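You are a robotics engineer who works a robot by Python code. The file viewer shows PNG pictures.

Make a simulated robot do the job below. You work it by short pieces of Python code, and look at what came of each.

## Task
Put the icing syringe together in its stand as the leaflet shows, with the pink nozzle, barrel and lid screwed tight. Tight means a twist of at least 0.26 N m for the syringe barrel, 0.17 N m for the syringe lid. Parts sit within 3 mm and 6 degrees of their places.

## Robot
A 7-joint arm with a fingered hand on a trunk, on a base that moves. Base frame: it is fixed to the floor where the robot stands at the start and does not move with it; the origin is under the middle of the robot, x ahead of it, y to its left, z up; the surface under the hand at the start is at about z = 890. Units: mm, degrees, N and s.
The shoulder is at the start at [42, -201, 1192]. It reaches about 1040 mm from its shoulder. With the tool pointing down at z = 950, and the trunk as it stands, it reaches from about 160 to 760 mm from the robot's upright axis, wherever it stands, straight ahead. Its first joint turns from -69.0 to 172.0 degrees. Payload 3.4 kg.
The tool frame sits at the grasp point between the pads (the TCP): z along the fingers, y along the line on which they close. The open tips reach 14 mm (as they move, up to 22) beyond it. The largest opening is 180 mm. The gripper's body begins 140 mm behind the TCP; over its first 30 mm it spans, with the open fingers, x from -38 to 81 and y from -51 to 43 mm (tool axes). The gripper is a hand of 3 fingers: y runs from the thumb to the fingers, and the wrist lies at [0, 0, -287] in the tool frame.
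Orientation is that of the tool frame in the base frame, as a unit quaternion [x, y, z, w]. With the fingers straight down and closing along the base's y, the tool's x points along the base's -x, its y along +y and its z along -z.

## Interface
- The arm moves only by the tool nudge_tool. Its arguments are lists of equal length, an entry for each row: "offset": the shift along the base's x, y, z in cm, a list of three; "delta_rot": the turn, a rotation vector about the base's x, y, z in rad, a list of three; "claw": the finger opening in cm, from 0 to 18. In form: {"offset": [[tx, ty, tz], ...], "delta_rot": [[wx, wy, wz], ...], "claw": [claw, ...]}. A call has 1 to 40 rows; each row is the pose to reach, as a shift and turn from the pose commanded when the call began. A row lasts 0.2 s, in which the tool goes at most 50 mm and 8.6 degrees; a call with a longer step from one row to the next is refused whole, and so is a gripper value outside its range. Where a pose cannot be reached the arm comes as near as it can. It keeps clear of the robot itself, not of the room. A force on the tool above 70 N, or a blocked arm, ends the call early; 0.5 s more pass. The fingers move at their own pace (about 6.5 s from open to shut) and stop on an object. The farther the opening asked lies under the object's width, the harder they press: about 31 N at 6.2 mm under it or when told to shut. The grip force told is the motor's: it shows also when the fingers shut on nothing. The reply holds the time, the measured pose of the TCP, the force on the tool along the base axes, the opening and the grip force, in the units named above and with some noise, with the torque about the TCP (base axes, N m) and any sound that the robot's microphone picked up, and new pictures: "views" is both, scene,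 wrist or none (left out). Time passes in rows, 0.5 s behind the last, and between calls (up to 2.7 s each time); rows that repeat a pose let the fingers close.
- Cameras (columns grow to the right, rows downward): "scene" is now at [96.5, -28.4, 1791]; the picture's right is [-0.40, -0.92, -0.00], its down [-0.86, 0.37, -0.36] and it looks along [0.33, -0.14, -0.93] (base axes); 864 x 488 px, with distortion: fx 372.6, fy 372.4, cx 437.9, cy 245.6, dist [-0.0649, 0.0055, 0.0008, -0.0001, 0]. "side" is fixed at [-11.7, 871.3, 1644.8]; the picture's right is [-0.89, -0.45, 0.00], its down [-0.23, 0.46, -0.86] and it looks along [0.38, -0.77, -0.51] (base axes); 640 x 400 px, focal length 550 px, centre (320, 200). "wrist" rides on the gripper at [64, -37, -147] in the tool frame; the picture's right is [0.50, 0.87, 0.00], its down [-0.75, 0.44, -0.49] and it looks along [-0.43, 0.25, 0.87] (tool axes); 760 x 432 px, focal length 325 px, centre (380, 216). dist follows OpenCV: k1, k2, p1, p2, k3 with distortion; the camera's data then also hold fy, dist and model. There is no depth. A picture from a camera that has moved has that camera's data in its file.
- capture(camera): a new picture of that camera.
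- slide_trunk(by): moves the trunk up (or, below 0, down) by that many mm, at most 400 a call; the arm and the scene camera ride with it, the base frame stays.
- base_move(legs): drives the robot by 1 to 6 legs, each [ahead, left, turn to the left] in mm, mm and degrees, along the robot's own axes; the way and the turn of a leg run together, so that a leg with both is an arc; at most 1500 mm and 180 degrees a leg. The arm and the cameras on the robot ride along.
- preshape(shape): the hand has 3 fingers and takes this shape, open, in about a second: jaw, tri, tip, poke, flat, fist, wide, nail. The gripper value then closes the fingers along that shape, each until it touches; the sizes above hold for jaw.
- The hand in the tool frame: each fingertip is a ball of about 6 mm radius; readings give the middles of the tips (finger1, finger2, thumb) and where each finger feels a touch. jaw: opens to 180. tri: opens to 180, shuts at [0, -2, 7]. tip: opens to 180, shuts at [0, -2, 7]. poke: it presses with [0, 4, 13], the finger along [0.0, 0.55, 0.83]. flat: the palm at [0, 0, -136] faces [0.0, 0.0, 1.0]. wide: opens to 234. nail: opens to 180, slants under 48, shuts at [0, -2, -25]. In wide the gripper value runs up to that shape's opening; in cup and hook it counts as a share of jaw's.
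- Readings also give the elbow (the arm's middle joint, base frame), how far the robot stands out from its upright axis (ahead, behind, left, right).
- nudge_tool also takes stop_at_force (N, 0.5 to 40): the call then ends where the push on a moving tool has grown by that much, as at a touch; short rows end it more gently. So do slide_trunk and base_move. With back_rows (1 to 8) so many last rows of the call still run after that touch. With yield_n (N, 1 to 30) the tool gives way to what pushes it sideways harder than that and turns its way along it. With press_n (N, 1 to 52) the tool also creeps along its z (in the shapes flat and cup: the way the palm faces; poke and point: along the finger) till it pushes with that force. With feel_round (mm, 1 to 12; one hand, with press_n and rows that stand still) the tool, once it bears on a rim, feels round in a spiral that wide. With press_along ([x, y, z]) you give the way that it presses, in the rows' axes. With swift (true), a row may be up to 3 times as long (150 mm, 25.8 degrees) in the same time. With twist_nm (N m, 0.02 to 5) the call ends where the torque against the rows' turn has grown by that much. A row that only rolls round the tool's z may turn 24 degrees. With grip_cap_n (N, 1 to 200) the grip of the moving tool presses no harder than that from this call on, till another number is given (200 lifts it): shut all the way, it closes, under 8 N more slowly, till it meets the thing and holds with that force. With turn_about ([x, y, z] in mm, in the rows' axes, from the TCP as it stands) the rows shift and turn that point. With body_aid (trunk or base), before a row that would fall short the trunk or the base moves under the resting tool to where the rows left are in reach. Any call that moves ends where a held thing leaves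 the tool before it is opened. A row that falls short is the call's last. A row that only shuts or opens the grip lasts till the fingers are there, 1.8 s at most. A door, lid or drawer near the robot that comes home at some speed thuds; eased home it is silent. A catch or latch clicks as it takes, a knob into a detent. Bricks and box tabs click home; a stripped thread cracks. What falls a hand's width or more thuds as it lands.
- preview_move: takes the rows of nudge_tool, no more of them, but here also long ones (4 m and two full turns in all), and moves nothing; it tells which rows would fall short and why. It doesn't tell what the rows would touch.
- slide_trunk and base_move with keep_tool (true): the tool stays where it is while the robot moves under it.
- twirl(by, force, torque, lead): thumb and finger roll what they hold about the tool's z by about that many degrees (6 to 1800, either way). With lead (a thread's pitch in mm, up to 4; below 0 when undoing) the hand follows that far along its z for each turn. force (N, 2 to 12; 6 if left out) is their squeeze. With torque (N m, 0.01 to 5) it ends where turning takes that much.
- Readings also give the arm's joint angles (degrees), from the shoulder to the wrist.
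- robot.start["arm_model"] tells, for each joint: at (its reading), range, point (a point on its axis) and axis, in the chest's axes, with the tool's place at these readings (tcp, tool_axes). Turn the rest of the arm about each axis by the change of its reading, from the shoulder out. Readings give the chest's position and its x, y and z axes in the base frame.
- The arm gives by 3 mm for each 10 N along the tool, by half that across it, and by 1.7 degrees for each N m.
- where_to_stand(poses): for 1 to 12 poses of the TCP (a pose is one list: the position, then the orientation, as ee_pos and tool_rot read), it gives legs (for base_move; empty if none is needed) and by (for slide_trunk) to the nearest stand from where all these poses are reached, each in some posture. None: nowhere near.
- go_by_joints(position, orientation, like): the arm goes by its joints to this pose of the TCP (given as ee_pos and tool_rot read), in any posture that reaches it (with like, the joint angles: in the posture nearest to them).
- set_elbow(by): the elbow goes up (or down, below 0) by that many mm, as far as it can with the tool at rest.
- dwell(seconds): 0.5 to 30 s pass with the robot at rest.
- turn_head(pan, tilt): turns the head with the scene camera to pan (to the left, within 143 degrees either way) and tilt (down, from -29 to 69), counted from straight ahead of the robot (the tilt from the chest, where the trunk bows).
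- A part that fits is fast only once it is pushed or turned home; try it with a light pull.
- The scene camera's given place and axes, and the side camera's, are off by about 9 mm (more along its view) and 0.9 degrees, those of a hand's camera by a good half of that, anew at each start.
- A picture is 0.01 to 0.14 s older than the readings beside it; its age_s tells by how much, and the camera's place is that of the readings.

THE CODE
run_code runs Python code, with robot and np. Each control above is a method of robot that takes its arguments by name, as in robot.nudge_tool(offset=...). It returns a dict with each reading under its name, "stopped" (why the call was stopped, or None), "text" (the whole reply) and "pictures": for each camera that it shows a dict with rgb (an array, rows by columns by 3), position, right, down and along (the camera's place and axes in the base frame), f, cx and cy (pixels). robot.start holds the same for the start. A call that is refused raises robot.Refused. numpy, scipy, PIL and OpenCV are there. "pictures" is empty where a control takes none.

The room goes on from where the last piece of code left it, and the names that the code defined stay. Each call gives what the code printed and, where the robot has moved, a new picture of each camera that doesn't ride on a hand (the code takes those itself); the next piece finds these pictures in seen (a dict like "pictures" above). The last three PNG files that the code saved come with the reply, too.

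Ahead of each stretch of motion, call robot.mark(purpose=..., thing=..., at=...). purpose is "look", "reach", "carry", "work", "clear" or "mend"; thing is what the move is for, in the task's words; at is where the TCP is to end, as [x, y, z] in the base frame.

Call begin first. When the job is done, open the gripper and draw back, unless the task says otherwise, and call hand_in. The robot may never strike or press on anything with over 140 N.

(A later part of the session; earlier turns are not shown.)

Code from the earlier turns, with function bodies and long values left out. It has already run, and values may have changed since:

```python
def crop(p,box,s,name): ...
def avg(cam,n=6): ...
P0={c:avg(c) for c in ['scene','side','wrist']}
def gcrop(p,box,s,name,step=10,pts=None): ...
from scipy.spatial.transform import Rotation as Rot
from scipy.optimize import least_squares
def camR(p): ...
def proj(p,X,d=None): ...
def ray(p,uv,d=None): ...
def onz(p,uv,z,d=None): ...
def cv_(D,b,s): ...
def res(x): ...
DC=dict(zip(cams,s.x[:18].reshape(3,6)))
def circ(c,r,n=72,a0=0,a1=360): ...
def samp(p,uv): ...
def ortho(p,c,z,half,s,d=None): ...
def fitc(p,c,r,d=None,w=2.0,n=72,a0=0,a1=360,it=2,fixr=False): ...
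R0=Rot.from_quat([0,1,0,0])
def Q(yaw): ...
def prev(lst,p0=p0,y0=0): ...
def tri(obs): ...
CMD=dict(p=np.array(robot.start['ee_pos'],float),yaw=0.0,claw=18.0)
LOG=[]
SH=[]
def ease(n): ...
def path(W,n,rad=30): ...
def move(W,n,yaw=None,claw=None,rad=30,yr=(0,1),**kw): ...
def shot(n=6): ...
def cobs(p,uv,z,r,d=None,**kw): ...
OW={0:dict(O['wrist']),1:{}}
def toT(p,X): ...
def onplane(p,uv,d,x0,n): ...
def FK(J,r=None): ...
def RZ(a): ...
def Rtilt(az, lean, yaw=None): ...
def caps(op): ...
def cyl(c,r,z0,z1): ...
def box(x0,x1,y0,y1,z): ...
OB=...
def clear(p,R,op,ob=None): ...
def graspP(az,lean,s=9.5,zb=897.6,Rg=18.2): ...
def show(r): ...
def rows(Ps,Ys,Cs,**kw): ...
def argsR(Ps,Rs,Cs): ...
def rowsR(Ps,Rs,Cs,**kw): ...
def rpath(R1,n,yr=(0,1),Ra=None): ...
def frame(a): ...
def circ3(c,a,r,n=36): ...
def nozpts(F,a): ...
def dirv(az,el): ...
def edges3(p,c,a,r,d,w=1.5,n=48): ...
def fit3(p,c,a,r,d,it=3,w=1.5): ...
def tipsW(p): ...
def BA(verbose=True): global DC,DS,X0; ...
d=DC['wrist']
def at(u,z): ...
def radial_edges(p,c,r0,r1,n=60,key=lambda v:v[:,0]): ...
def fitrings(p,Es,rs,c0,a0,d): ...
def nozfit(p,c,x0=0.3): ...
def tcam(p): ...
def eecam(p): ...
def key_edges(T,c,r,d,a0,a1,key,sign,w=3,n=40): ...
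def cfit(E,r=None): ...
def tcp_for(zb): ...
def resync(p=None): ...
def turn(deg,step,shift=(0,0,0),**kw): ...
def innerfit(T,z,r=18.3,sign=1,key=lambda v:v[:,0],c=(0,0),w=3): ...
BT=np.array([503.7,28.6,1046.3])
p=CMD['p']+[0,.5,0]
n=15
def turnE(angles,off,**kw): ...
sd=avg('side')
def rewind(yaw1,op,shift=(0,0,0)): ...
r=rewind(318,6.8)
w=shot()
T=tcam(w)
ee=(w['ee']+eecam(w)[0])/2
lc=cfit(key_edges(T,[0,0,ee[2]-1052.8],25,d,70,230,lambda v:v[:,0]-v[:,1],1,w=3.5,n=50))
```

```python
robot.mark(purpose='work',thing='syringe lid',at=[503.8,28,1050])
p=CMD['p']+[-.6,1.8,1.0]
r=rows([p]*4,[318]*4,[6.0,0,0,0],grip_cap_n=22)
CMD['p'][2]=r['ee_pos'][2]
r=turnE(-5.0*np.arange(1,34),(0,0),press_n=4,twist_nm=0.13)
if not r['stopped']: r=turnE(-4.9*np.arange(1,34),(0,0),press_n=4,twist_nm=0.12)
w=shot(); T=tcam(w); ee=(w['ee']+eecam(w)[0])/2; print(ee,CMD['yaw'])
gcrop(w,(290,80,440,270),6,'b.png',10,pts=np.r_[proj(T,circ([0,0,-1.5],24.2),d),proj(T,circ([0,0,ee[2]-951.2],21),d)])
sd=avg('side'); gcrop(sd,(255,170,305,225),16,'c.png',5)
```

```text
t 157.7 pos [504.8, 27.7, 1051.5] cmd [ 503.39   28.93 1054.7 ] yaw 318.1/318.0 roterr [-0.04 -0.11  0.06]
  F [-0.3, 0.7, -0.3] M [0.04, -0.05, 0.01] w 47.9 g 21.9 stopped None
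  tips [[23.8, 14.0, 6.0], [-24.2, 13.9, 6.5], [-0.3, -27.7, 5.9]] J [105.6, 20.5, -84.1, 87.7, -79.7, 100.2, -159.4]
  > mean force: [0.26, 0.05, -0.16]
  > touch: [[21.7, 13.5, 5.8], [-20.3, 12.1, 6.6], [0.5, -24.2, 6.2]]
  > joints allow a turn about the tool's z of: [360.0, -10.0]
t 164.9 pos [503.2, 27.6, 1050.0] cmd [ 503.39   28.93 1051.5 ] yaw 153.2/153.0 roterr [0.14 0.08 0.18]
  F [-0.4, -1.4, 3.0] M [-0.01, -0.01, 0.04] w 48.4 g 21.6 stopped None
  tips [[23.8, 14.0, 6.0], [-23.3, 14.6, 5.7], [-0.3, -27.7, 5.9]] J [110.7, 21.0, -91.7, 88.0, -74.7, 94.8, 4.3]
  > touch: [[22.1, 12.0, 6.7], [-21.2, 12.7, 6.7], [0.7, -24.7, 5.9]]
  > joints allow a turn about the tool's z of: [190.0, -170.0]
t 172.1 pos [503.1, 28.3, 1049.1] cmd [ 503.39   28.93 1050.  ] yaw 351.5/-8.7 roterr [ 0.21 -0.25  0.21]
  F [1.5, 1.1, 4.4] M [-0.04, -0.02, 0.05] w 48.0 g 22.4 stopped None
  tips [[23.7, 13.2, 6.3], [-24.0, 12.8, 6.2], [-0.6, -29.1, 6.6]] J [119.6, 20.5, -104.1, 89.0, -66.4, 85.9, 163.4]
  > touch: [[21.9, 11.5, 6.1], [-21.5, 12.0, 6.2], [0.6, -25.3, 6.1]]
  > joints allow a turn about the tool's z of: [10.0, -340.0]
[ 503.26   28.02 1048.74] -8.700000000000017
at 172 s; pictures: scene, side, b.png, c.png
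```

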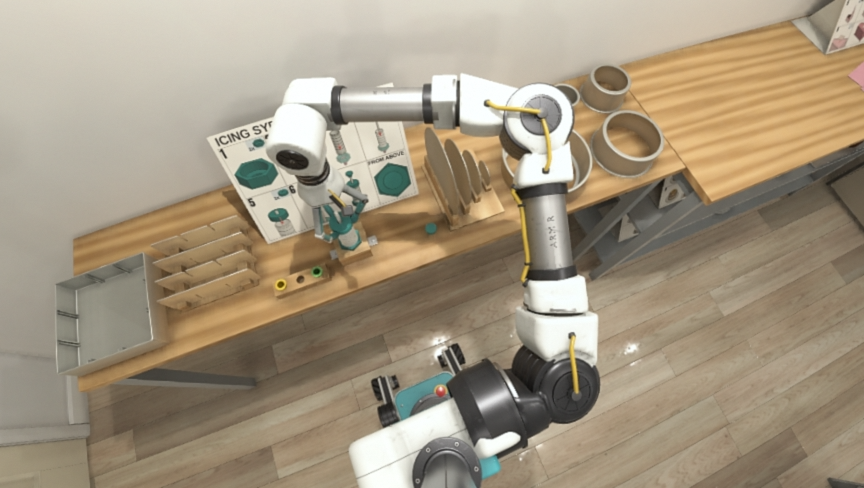

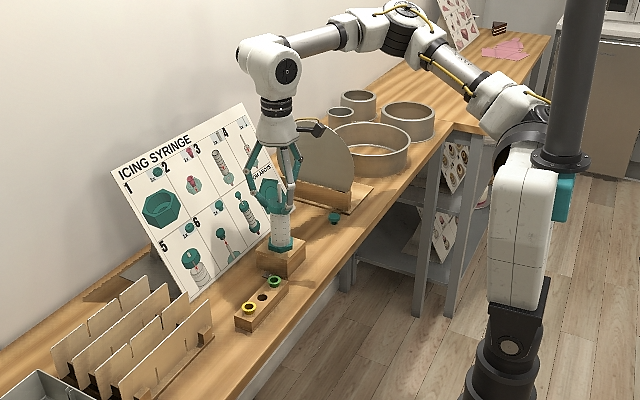

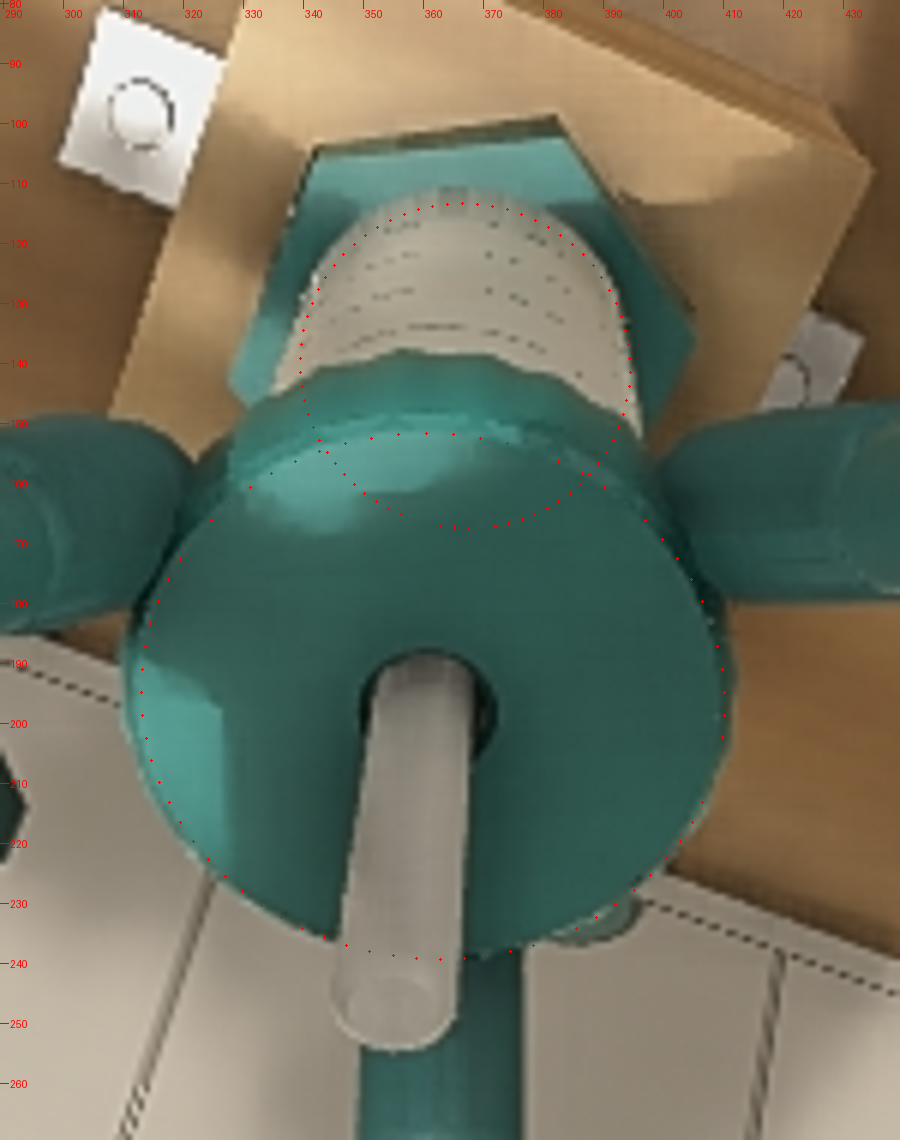

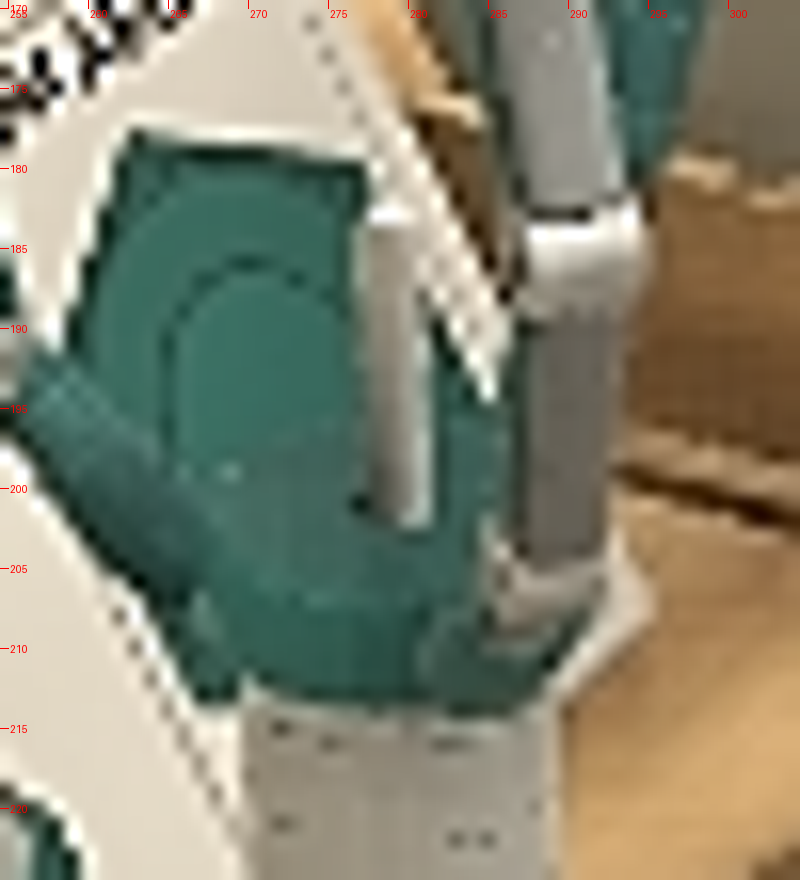

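```python
robot.mark(purpose='reach',thing='syringe lid',at=[503.8,28,1049.5])
r=rewind(165,6.8)
w=shot(); T=tcam(w); ee=(w['ee']+eecam(w)[0])/2; print(ee)
lc=cfit(key_edges(T,[0,0,ee[2]-1050.0],25,d,70,230,lambda v:v[:,0]-v[:,1],1,w=3.5,n=50)); print(lc)
robot.mark(purpose='work',thing='syringe lid',at=[503.8,28,1048])
p=CMD['p']+CMD['R'].apply(np.r_[np.clip(lc[:2],-2.5,2.5)*.8,0])+[0,0,np.clip(1049-ee[2],-2,2)]
r=rows([p]*4,[165]*4,[6.0,0,0,0],grip_cap_n=24)
CMD['p'][2]=r['ee_pos'][2]
r=turnE(-3.0*np.arange(1,41),(0,0),press_n=4,twist_nm=0.2)
w=shot(); T=tcam(w); ee=(w['ee']+eecam(w)[0])/2; print(ee,CMD['yaw'])
gcrop(w,(290,80,440,270),6,'b.png',10,pts=np.r_[proj(T,circ([0,0,-1.5],24.2),d),proj(T,circ([0,0,ee[2]-951.2],21),d)])
```

```text
t 173.9 pos [502.9, 27.2, 1047.0] cmd [ 503.39   28.93 1049.7 ] yaw 351.5/-8.7 roterr [ 0.22 -0.13  0.21]
  F [-0.2, 0.0, 0.1] M [-0.03, 0.03, -0.01] w 67.5 g 0.1 stopped None
  tips [[35.3, 20.0, 7.9], [-34.9, 20.5, 7.6], [0.6, -40.4, 6.2]] J [119.5, 20.4, -104.2, 89.1, -66.4, 85.9, 163.4]
  > joints allow a turn about the tool's z of: [10.0, -340.0]
t 176.5 pos [502.9, 27.5, 1047.4] cmd [ 503.39   28.93 1049.7 ] yaw 165.1/165.0 roterr [-0.   -0.    0.07]
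  F [0.6, 0.7, -0.1] M [-0.03, 0.01, 0.0] w 67.8 g 0.1 stopped None
  tips [[35.3, 20.0, 7.9], [-34.9, 20.5, 7.6], [0.6, -40.4, 6.2]] J [108.8, 21.1, -89.1, 88.3, -76.7, 96.5, -7.0]
  > joints allow a turn about the tool's z of: [200.0, -160.0]
[ 502.72   27.58 1047.04]
[ 0.47 -1.27 25.25]
t 178.4 pos [504.5, 27.4, 1048.5] cmd [ 504.01   29.81 1051.66] yaw 164.9/165.0 roterr [ 0.13  0.1  -0.06]
  F [0.0, -0.2, 1.3] M [-0.02, 0.01, 0.02] w 45.5 g 23.6 stopped None
  tips [[24.2, 13.9, 6.2], [-24.4, 16.0, 7.1], [-0.6, -25.6, 6.6]] J [108.9, 20.8, -89.1, 87.9, -76.5, 96.7, -7.1]
  > mean force: [0.02, -0.02, 0.13]
  > touch: [[21.1, 12.8, 7.1], [-22.0, 13.8, 7.1], [-0.1, -22.2, 6.4]]
  > joints allow a turn about the tool's z of: [200.0, -160.0]
t 183.6 pos [504.1, 27.4, 1046.5] cmd [ 504.01   29.81 1048.5 ] yaw 110.0/45.0 roterr [ 0.32 -0.13 64.95]
  F [-0.6, -0.9, 0.4] M [-0.05, 0.03, 0.21] w 45.9 g 24.5 stopped stopped in row 20: the torque grew by the amount asked; the commanded pose is now the measured one
  tips [[23.2, 14.1, 7.9], [-25.0, 15.3, 7.0], [0.1, -27.3, 6.3]] J [110.8, 21.0, -92.1, 87.9, -74.4, 94.4, 47.3]
  > touch: [[20.4, 12.8, 7.7], [-21.7, 13.3, 7.3], [-0.3, -23.8, 5.6]]
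  > joints allow a turn about the tool's z of: [130.0, -220.0]
  > stopped in row 20: the torque grew by the amount asked; the commanded pose is now the measured one
[ 504.34   28.2  1046.88] 109.95009708269505
at 184 s; pictures: scene, side, b.png
```

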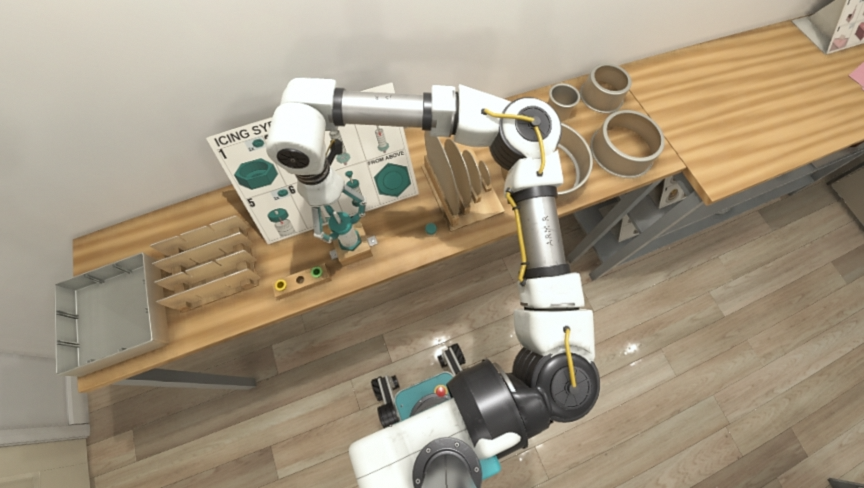

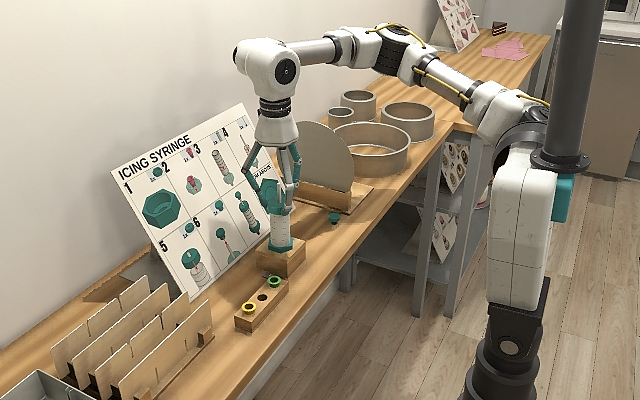

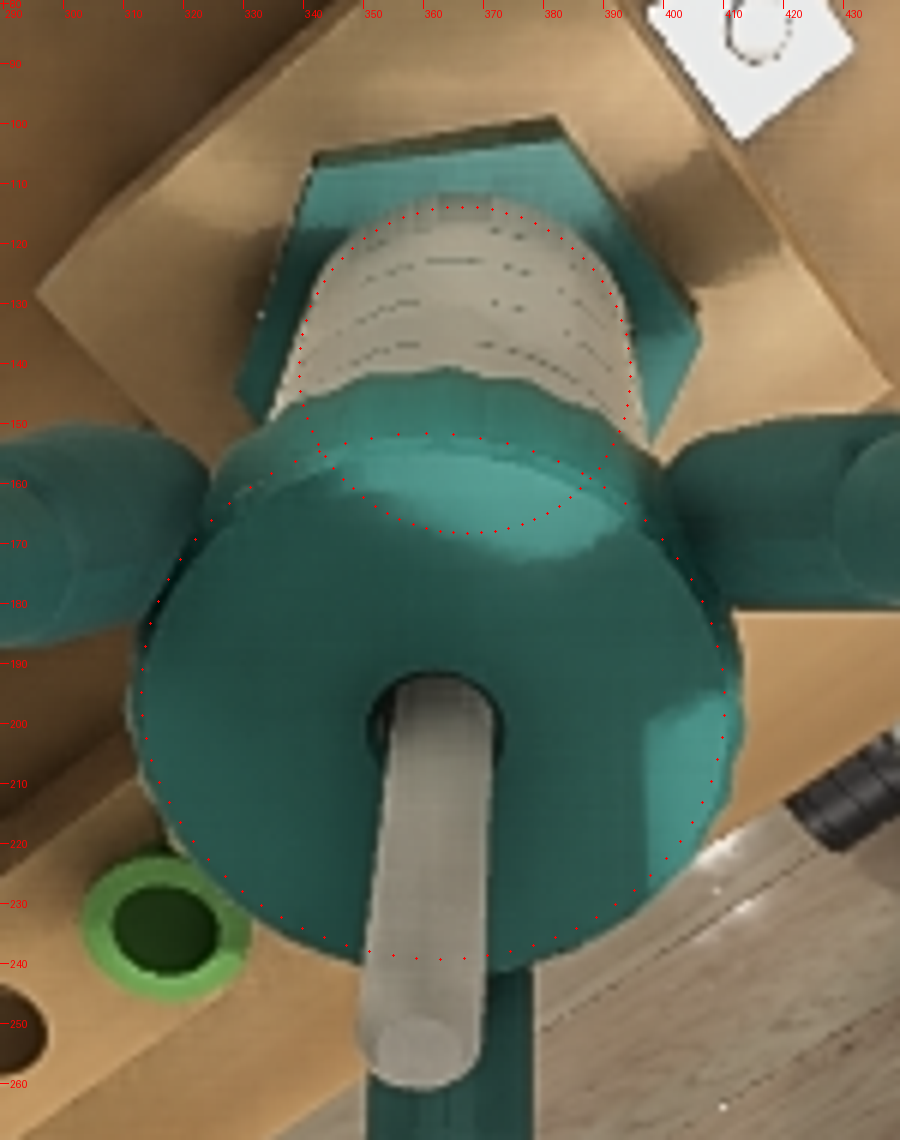

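```python
robot.mark(purpose='work',thing='syringe lid',at=[503.8,28,1047])
r=turnE(-1.0*np.arange(1,4),(0,0),twist_nm=0.08); print(CMD['yaw'])
```

```text
t 184.5 pos [504.2, 27.6, 1046.5] cmd [ 504.1   27.4 1046.5] yaw 107.4/107.0 roterr [0.18 0.44 0.46]
  F [0.3, -2.1, -0.6] M [-0.05, 0.03, 0.24] w 45.9 g 23.7 stopped None
  tips [[23.7, 13.2, 7.1], [-25.0, 15.3, 7.0], [0.1, -27.3, 6.3]] J [110.9, 20.9, -92.3, 87.7, -74.2, 94.4, 49.8]
  > touch: [[21.5, 11.4, 7.2], [-22.4, 13.0, 7.0], [-0.1, -24.2, 6.3]]
  > joints allow a turn about the tool's z of: [150.0, -220.0]
106.95009708269505
at 184 s; pictures: scene, side
```

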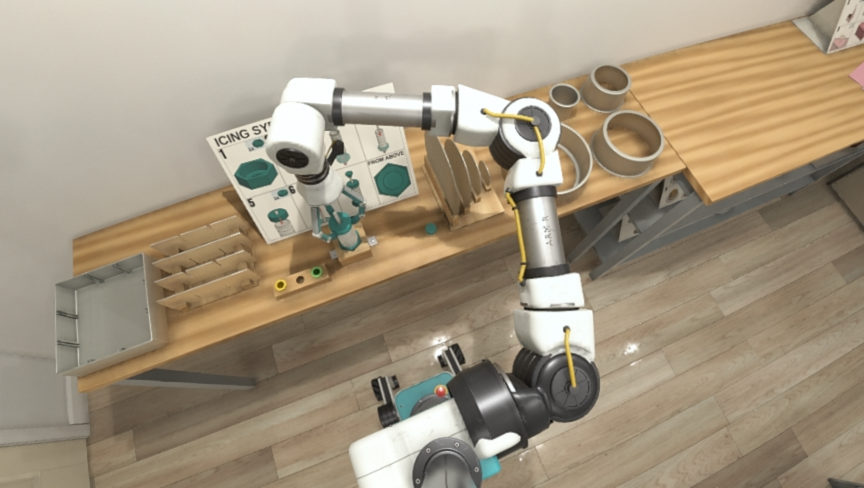

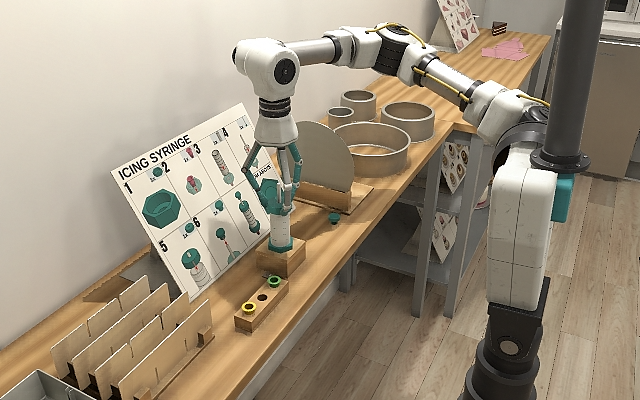

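```python
robot.mark(purpose='work',thing='syringe lid',at=[503.8,28,1047])
r=turnE(-1.0*np.arange(1,3),(0,0),twist_nm=0.07); print(CMD['yaw'])
sd=avg('side'); sc=avg('scene')
gcrop(sc,(400,110,520,250),8,'a.png',10)
gcrop(P0['side'],(265,110,385,235),9,'b.png',10)
WR=[p for p in SH if abs(p['ee'][2]-1036)<.2 and p['ee'][1]<-80][-1]
gcrop(WR,(380,0,760,300),4,'c.png',20)
```

```text
t 185.2 pos [504.2, 27.7, 1046.5] cmd [ 504.1   27.4 1046.5] yaw 105.1/105.0 roterr [-0.02  0.16  0.16]
  F [-0.8, -0.9, -0.3] M [-0.04, 0.01, 0.27] w 45.5 g 24.2 stopped None
  tips [[23.7, 13.2, 7.1], [-25.0, 15.3, 7.0], [0.1, -27.3, 6.3]] J [111.1, 20.8, -92.5, 87.7, -74.2, 94.4, 52.0]
  > touch: [[21.1, 12.2, 7.0], [-21.9, 13.1, 6.8], [-0.3, -23.2, 6.3]]
  > joints allow a turn about the tool's z of: [140.0, -220.0]
104.95009708269505
at 185 s; pictures: scene, side, a.png, b.png, c.png
```

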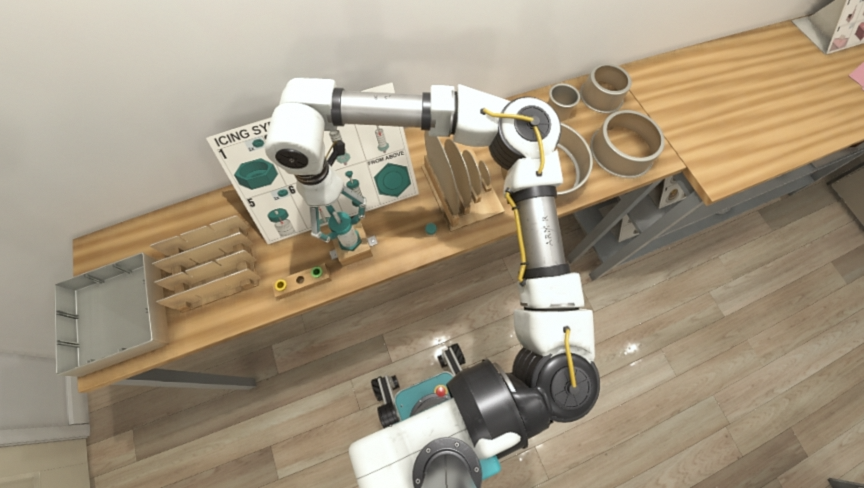

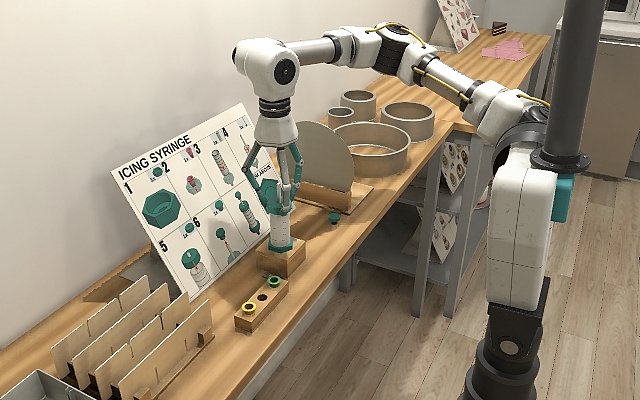

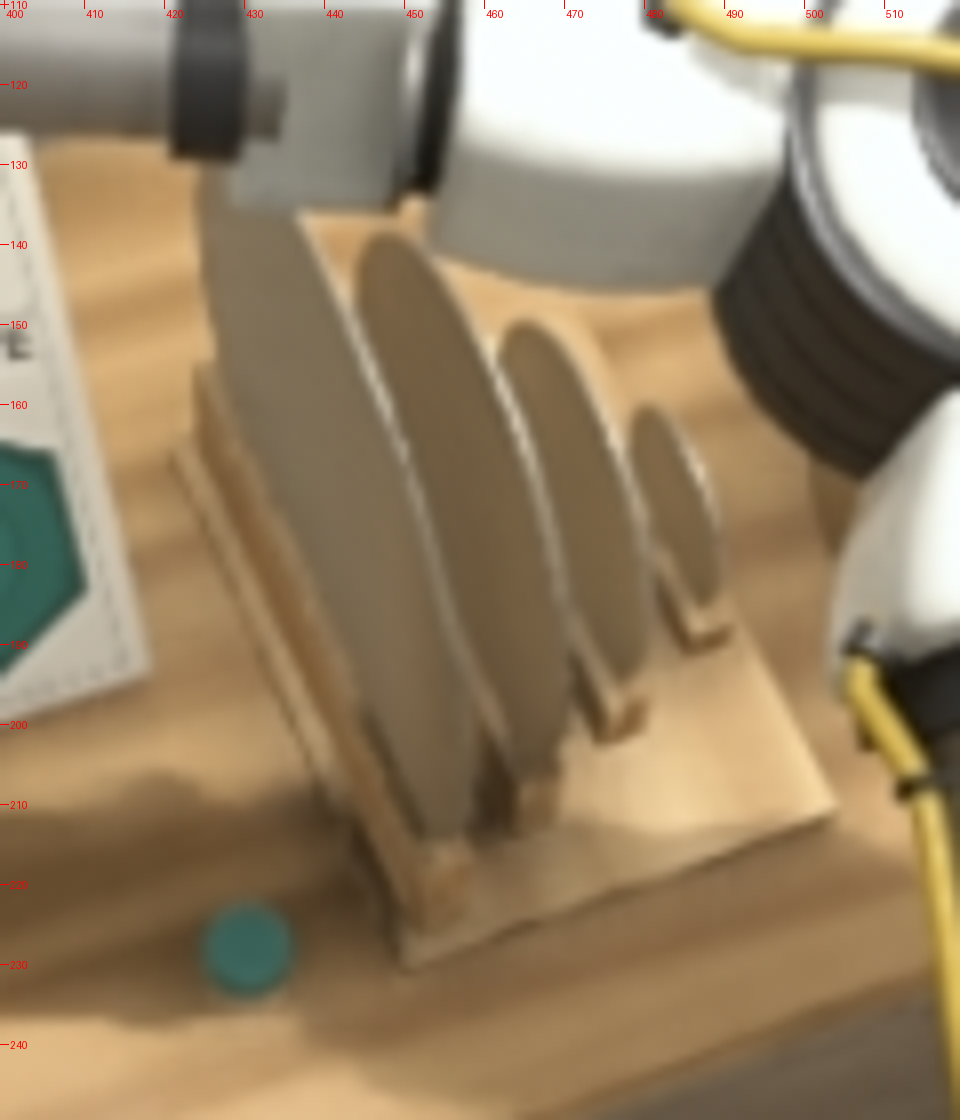

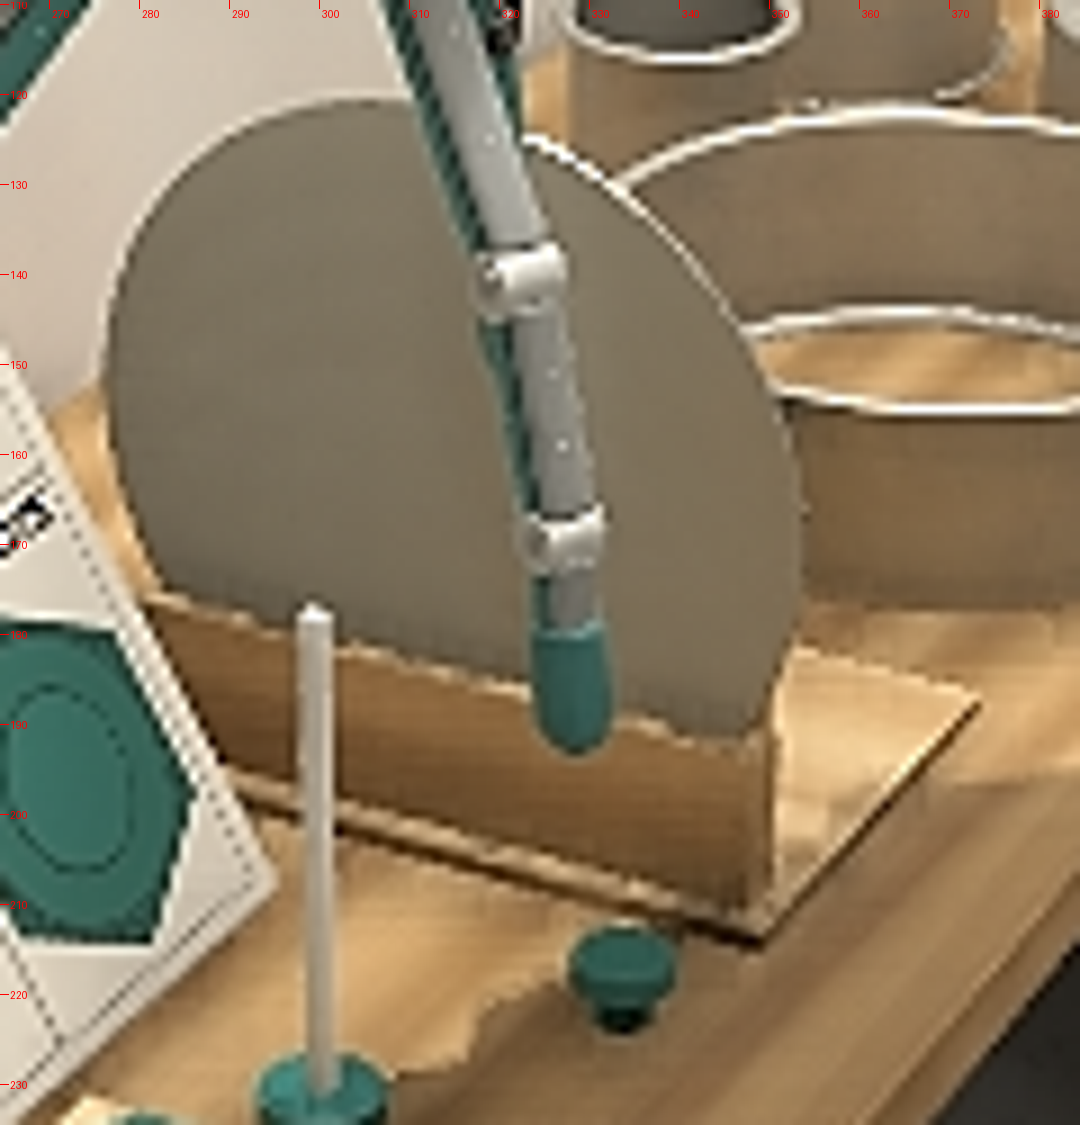

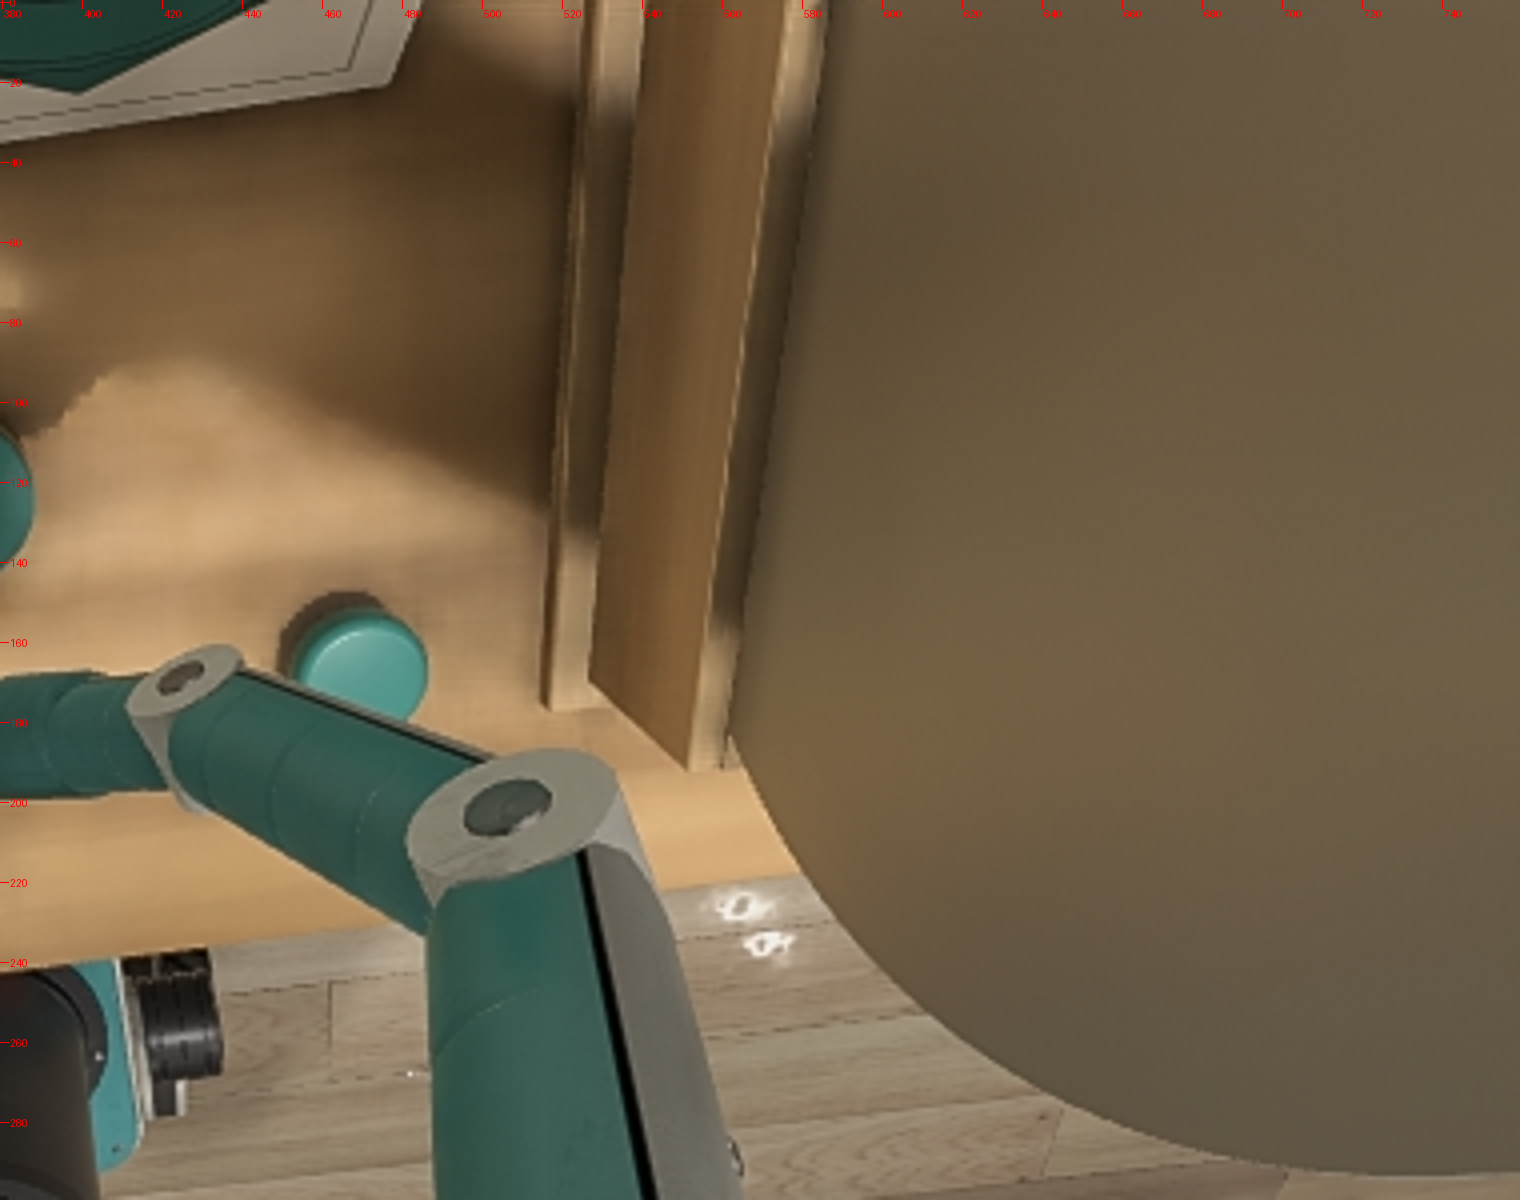

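```python
cw=lambda x,y: cv_(dict(a=(x,y)),(380,0),4)['a']; cs=lambda x,y: cv_(dict(a=(x,y)),(265,110),9)['a']; cc=lambda x,y: cv_(dict(a=(x,y)),(400,110),8)['a']
S0=P0['side']
railtop=tri([(WR,cw(690,769),d),(S0,cs(757,748),DC['side'])]); railbot=tri([(WR,cw(589,680),d),(S0,cs(748,912),DC['side'])]); print(railtop,railbot)
far=onz(WR,cw(785,2),railtop[2],d)[0]; u=(far-railtop)/np.linalg.norm(far-railtop); nrm=np.array([-u[1],u[0],0]); print(far,nrm)
p0=railtop-nrm*7
disc=np.r_[onplane(S0,[cs(*q) for q in [(803,560),(770,390),(660,220),(540,140),(370,100),(170,180),(105,380)]],DC['side'],p0,nrm),onplane(WR,[cw(*q) for q in [(830,915),(1060,1108),(1400,1173)]],d,p0,nrm)]; print(disc)
KN=tri([(WR,cw(366,676),d),(S0,cs(623,958),DC['side']),(sc,cc(248,950),DC['scene']),(SH[0],OW[0]['knob'],d)]); print('knob',KN)
a_=(disc-p0)@u; s=least_squares(lambda x:np.hypot(a_-x[0],disc[:,2]-x[1])-x[2],[80,1000,100]); print(s.x,s.fun)
g=np.array([(a,z) for a in np.arange(-30,220,4.) for z in np.arange(895,1120,4.)]); m=np.hypot(g[:,0]-s.x[0],g[:,1]-s.x[1])<s.x[2]
OB['plate']=np.array([[*(p0+u*a)[:2],z] for a,z in g[m]]); OB['rail']=np.array([[*(railtop+u*a)[:2],z] for a,z in g[(g[:,0]>=0)&(g[:,1]<railtop[2]+3)]])
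OB.pop('lid'); OB['knob']=cyl(KN,14.5,900,KN[2]); OB['barrel']=cyl(BT,25.5,950,1050)
for y in (100,110,120,130,140,240,250): print(y,clear(np.array([*KN[:2],913]),RZ(y)*R0,52)[:4])
gcrop(sd,(320,205,348,230),30,'b.png',5,pts=np.r_[proj(sd,circ(KN,14.4,36),DC['side']),proj(sd,circ(KN-[0,0,8],14.4,36),DC['side']),proj(sd,circ([*KN[:2],889.7],8,24),DC['side'])])
```

```text
[ 455.91 -230.43  950.61] [ 455.48 -230.17  898.08]
[ 585.88 -231.36  950.61] [0.01 1.   0.  ]
[[ 445.56 -237.36 1010.95]
 [ 457.28 -237.44 1059.92]
 [ 491.17 -237.69 1102.8 ]
 [ 527.28 -237.94 1118.77]
 [ 579.16 -238.32 1120.3 ]
 [ 643.4  -238.77 1083.72]
 [ 667.41 -238.95 1015.96]
 [ 444.35 -237.35  986.75]
 [ 447.16 -237.37 1042.83]
 [ 472.58 -237.55 1083.2 ]]
knob [ 469.47 -176.21  908.65]
[ 100.53 1010.16  112.47] [-1.64 -1.57  0.82 -0.03  0.01  1.48 -1.28  1.98  1.54 -1.3 ]
100 [(-16.5, 'plate', 'cam'), (-1.3, 'rail', 'f1d'), (10.3, 'knob', 'thd'), (72.0, 'leaf', 'thd')]
110 [(-10.0, 'plate', 'f1p'), (-6.2, 'rail', 'f1d'), (10.3, 'knob', 'thd'), (74.0, 'leaf', 'thd')]
120 [(-10.6, 'plate', 'f1p'), (-7.2, 'rail', 'f1d'), (10.2, 'knob', 'thd'), (77.0, 'leaf', 'thd')]
130 [(-9.2, 'plate', 'f1p'), (-6.4, 'rail', 'f1d'), (10.3, 'knob', 'thd'), (81.1, 'leaf', 'thd')]
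140 [(-9.1, 'plate', 'f1p'), (-4.0, 'rail', 'f1d'), (10.3, 'knob', 'thd'), (86.0, 'leaf', 'thd')]
240 [(-10.6, 'plate', 'f2p'), (-7.2, 'rail', 'f2d'), (10.2, 'knob', 'thd'), (77.0, 'leaf', 'f1d')]
250 [(-9.2, 'plate', 'f2p'), (-6.4, 'rail', 'f2d'), (10.3, 'knob', 'thd'), (81.1, 'leaf', 'f1d')]
at 185 s; pictures: b.png
```

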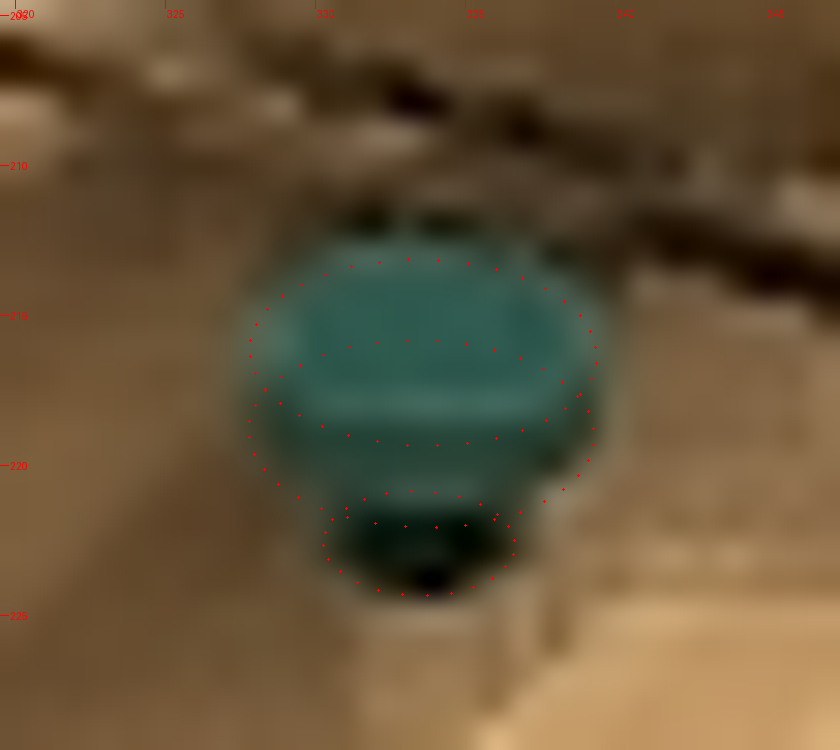

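```python
KN=np.array([469.2,-175.8,910.5])
for y in (170,180,190,200): print(y,clear(np.array([*KN[:2],913]),RZ(y)*R0,52)[:3])
robot.mark(purpose='clear',thing='syringe lid',at=[504,28,1125])
r=rows([CMD['p']]*2,[CMD['yaw']]*2,[6.6]*2)
w=shot(); WROD=w; T=tcam(w)
CMD['R']=Rot.from_quat(LOG[-1]['tool_rot'])
n=28; Ps=path([[*CMD['p'][:2],1150],[KN[0]+5,KN[1]+35,1130],[KN[0],KN[1]+3,985],[KN[0],KN[1]+1,945]],n,32); Rs=rpath(RZ(186)*R0,n,(0.15,.55))
cl=[clear(p,R,66 if k<10 else 52)[0] for k,(p,R) in enumerate(zip(Ps,Rs))]; print(cl)
pv=robot.preview_move(**argsR(Ps,Rs,[7]*n))['text']; print(pv)
if pv.startswith('every') and min(cl[4:])[0]>10:
    robot.mark(purpose='reach',thing='plunger knob',at=[469.2,-175.8,913])
    CMD['yaw']=186; r=rowsR(Ps,Rs,[6.6]*10+[5.2]*(n-10))
    w=shot(); T=tcam(w); ee=(w['ee']+eecam(w)[0])/2; print(ee)
    kc=cfit(key_edges(T,[0,0,ee[2]-909],14.5,d,60,240,lambda v:v[:,0]-v[:,1],1,w=5,n=50)); print(kc,ee+CMD['R'].apply([kc[0],kc[1],0]))
    gcrop(w,(300,110,430,230),8,'b.png',10,pts=np.r_[proj(w,circ(KN,14.5),d)])
    sd=avg('side'); sc=avg('scene'); gcrop(sd,(250,100,380,270),7,'c.png',10); gcrop(sc,(310,120,500,260),7,'a.png',10)
```

```text
170 [(7.3, 'plate', 'f1p'), (9.8, 'knob', 'f1d'), (11.2, 'rail', 'f1d')]
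180 [(9.8, 'knob', 'f1d'), (15.7, 'plate', 'body'), (18.8, 'rail', 'f1d')]
190 [(9.9, 'knob', 'f1d'), (15.7, 'plate', 'body'), (25.8, 'rail', 'f2d')]
200 [(10.0, 'knob', 'f1d'), (10.7, 'plate', 'f2p'), (17.2, 'rail', 'f2d')]
t 186.6 pos [505.7, 29.0, 1046.5] cmd [ 504.1   27.4 1046.5] yaw 104.6/105.0 roterr [-0.04  0.32 -0.32]
  F [-0.3, -0.1, -0.1] M [-0.04, -0.01, 0.03] w 66.3 g 0.1 stopped None
  tips [[34.3, 20.3, 6.8], [-33.9, 20.2, 6.8], [-0.2, -39.3, 7.1]] J [111.1, 20.8, -92.5, 87.7, -74.2, 94.3, 52.5]
  > mean force: [-0.46, -0.28, 0.08]
  > joints allow a turn about the tool's z of: [140.0, -220.0]
[(5.1, 'barrel', 'f2d'), (5.0, 'barrel', 'f2d'), (5.1, 'barrel', 'f2d'), (9.4, 'barrel', 'f2d'), (19.2, 'barrel', 'f2d'), (26.5, 'rod', 'f2d'), (28.2, 'rod', 'f2d'), (36.5, 'rod', 'thd'), (42.1, 'rod', 'thd'), (38.8, 'rod', 'thd'), (41.6, 'rod', 'thd'), (53.9, 'rod', 'thd'), (72.5, 'rod', 'thd'), (94.0, 'rod', 'thd'), (91.0, 'plate', 'f1d'), (71.3, 'plate', 'f1d'), (58.9, 'plate', 'f1d'), (48.8, 'plate', 'f1d'), (40.2, 'plate', 'f1d'), (35.8, 'plate', 'f1d'), (31.9, 'plate', 'f1d'), (28.8, 'plate', 'f1d'), (26.4, 'plate', 'body'), (21.6, 'plate', 'body'), (18.8, 'plate', 'body'), (17.6, 'plate', 'body'), (17.0, 'plate', 'body'), (16.9, 'plate', 'body')]
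every row is in reach
fingertips at the last pose, as now bent (base frame): [[505.0, -190.0, 938.0], [437.0, -197.0, 938.0], [465.0, -135.0, 938.0]]
Traceback (most recent call last):
  File "code63", line 13, in <module>
    CMD['yaw']=186; r=rowsR(Ps,Rs,[6.6]*10+[5.2]*(n-10))
                      ~~~~~^^^^^^^^^^^^^^^^^^^^^^^^^^^^^
  File "code13", line 16, in rowsR
    r=robot.nudge_tool(**argsR(Ps,Rs,Cs),**kw)
Refused: row 9 steps farther than a row can; nothing moved
at 187 s; pictures: scene, side
```

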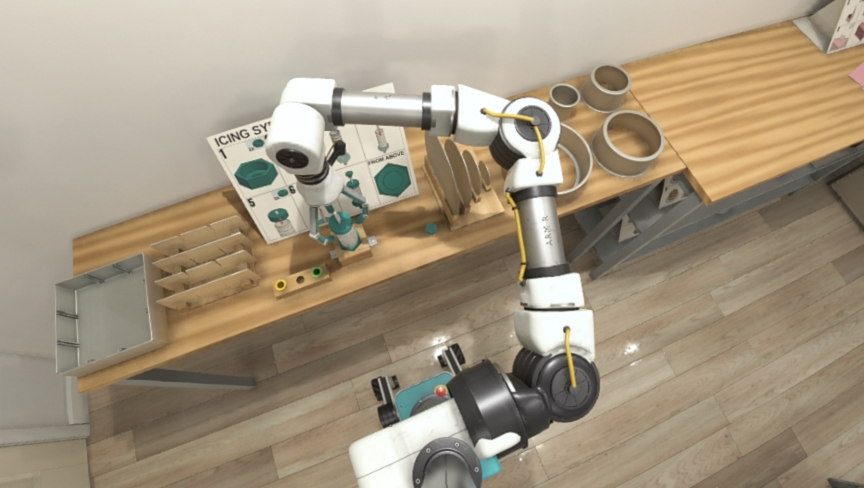

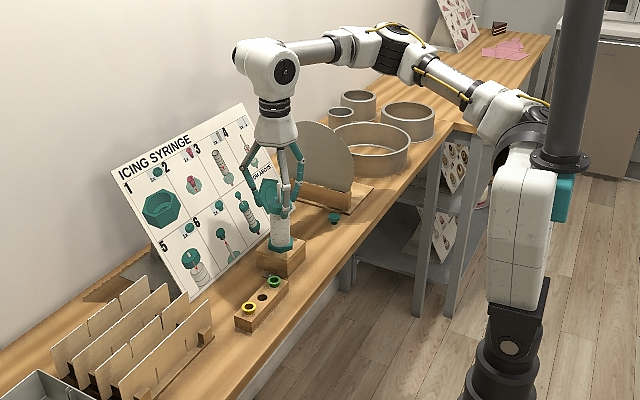

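```python
Rs=rpath(RZ(186)*R0,n,(0.1,.62))
robot.mark(purpose='reach',thing='plunger knob',at=[469.2,-175.8,913])
CMD['yaw']=186; r=rowsR(Ps,Rs,[6.6]*10+[5.2]*(n-10))
w=shot(); T=tcam(w); ee=(w['ee']+eecam(w)[0])/2; print(ee)
kc=cfit(key_edges(T,[0,0,ee[2]-909],14.5,d,60,240,lambda v:v[:,0]-v[:,1],1,w=5,n=50)); print(kc,ee+CMD['R'].apply([kc[0],kc[1],0]))
gcrop(w,(300,110,430,230),8,'b.png',10,pts=np.r_[proj(w,circ(KN,14.5),d)])
sd=avg('side'); sc=avg('scene'); gcrop(sd,(250,100,380,270),7,'c.png',10); gcrop(sc,(310,120,500,260),7,'a.png',10)
```

```text
t 192.6 pos [468.7, -173.2, 946.5] cmd [ 469.2 -174.8  945. ] yaw 185.8/186.0 roterr [ 0.09  0.46 -0.16]
  F [-0.1, -0.3, -0.2] M [0.03, 0.01, 0.01] w 51.8 g 0.1 stopped None
  tips [[28.6, 16.4, 7.5], [-28.5, 15.5, 7.0], [-0.5, -31.7, 6.3]] J [101.9, 52.0, -94.1, 108.7, -84.5, 90.7, -39.3]
  > joints allow a turn about the tool's z of: [210.0, -130.0]
[ 469.07 -173.62  945.91]
[ 0.17  1.21 14.83] [ 469.37 -174.81  945.91]
at 193 s; pictures: scene, side, b.png, c.png, a.png
```

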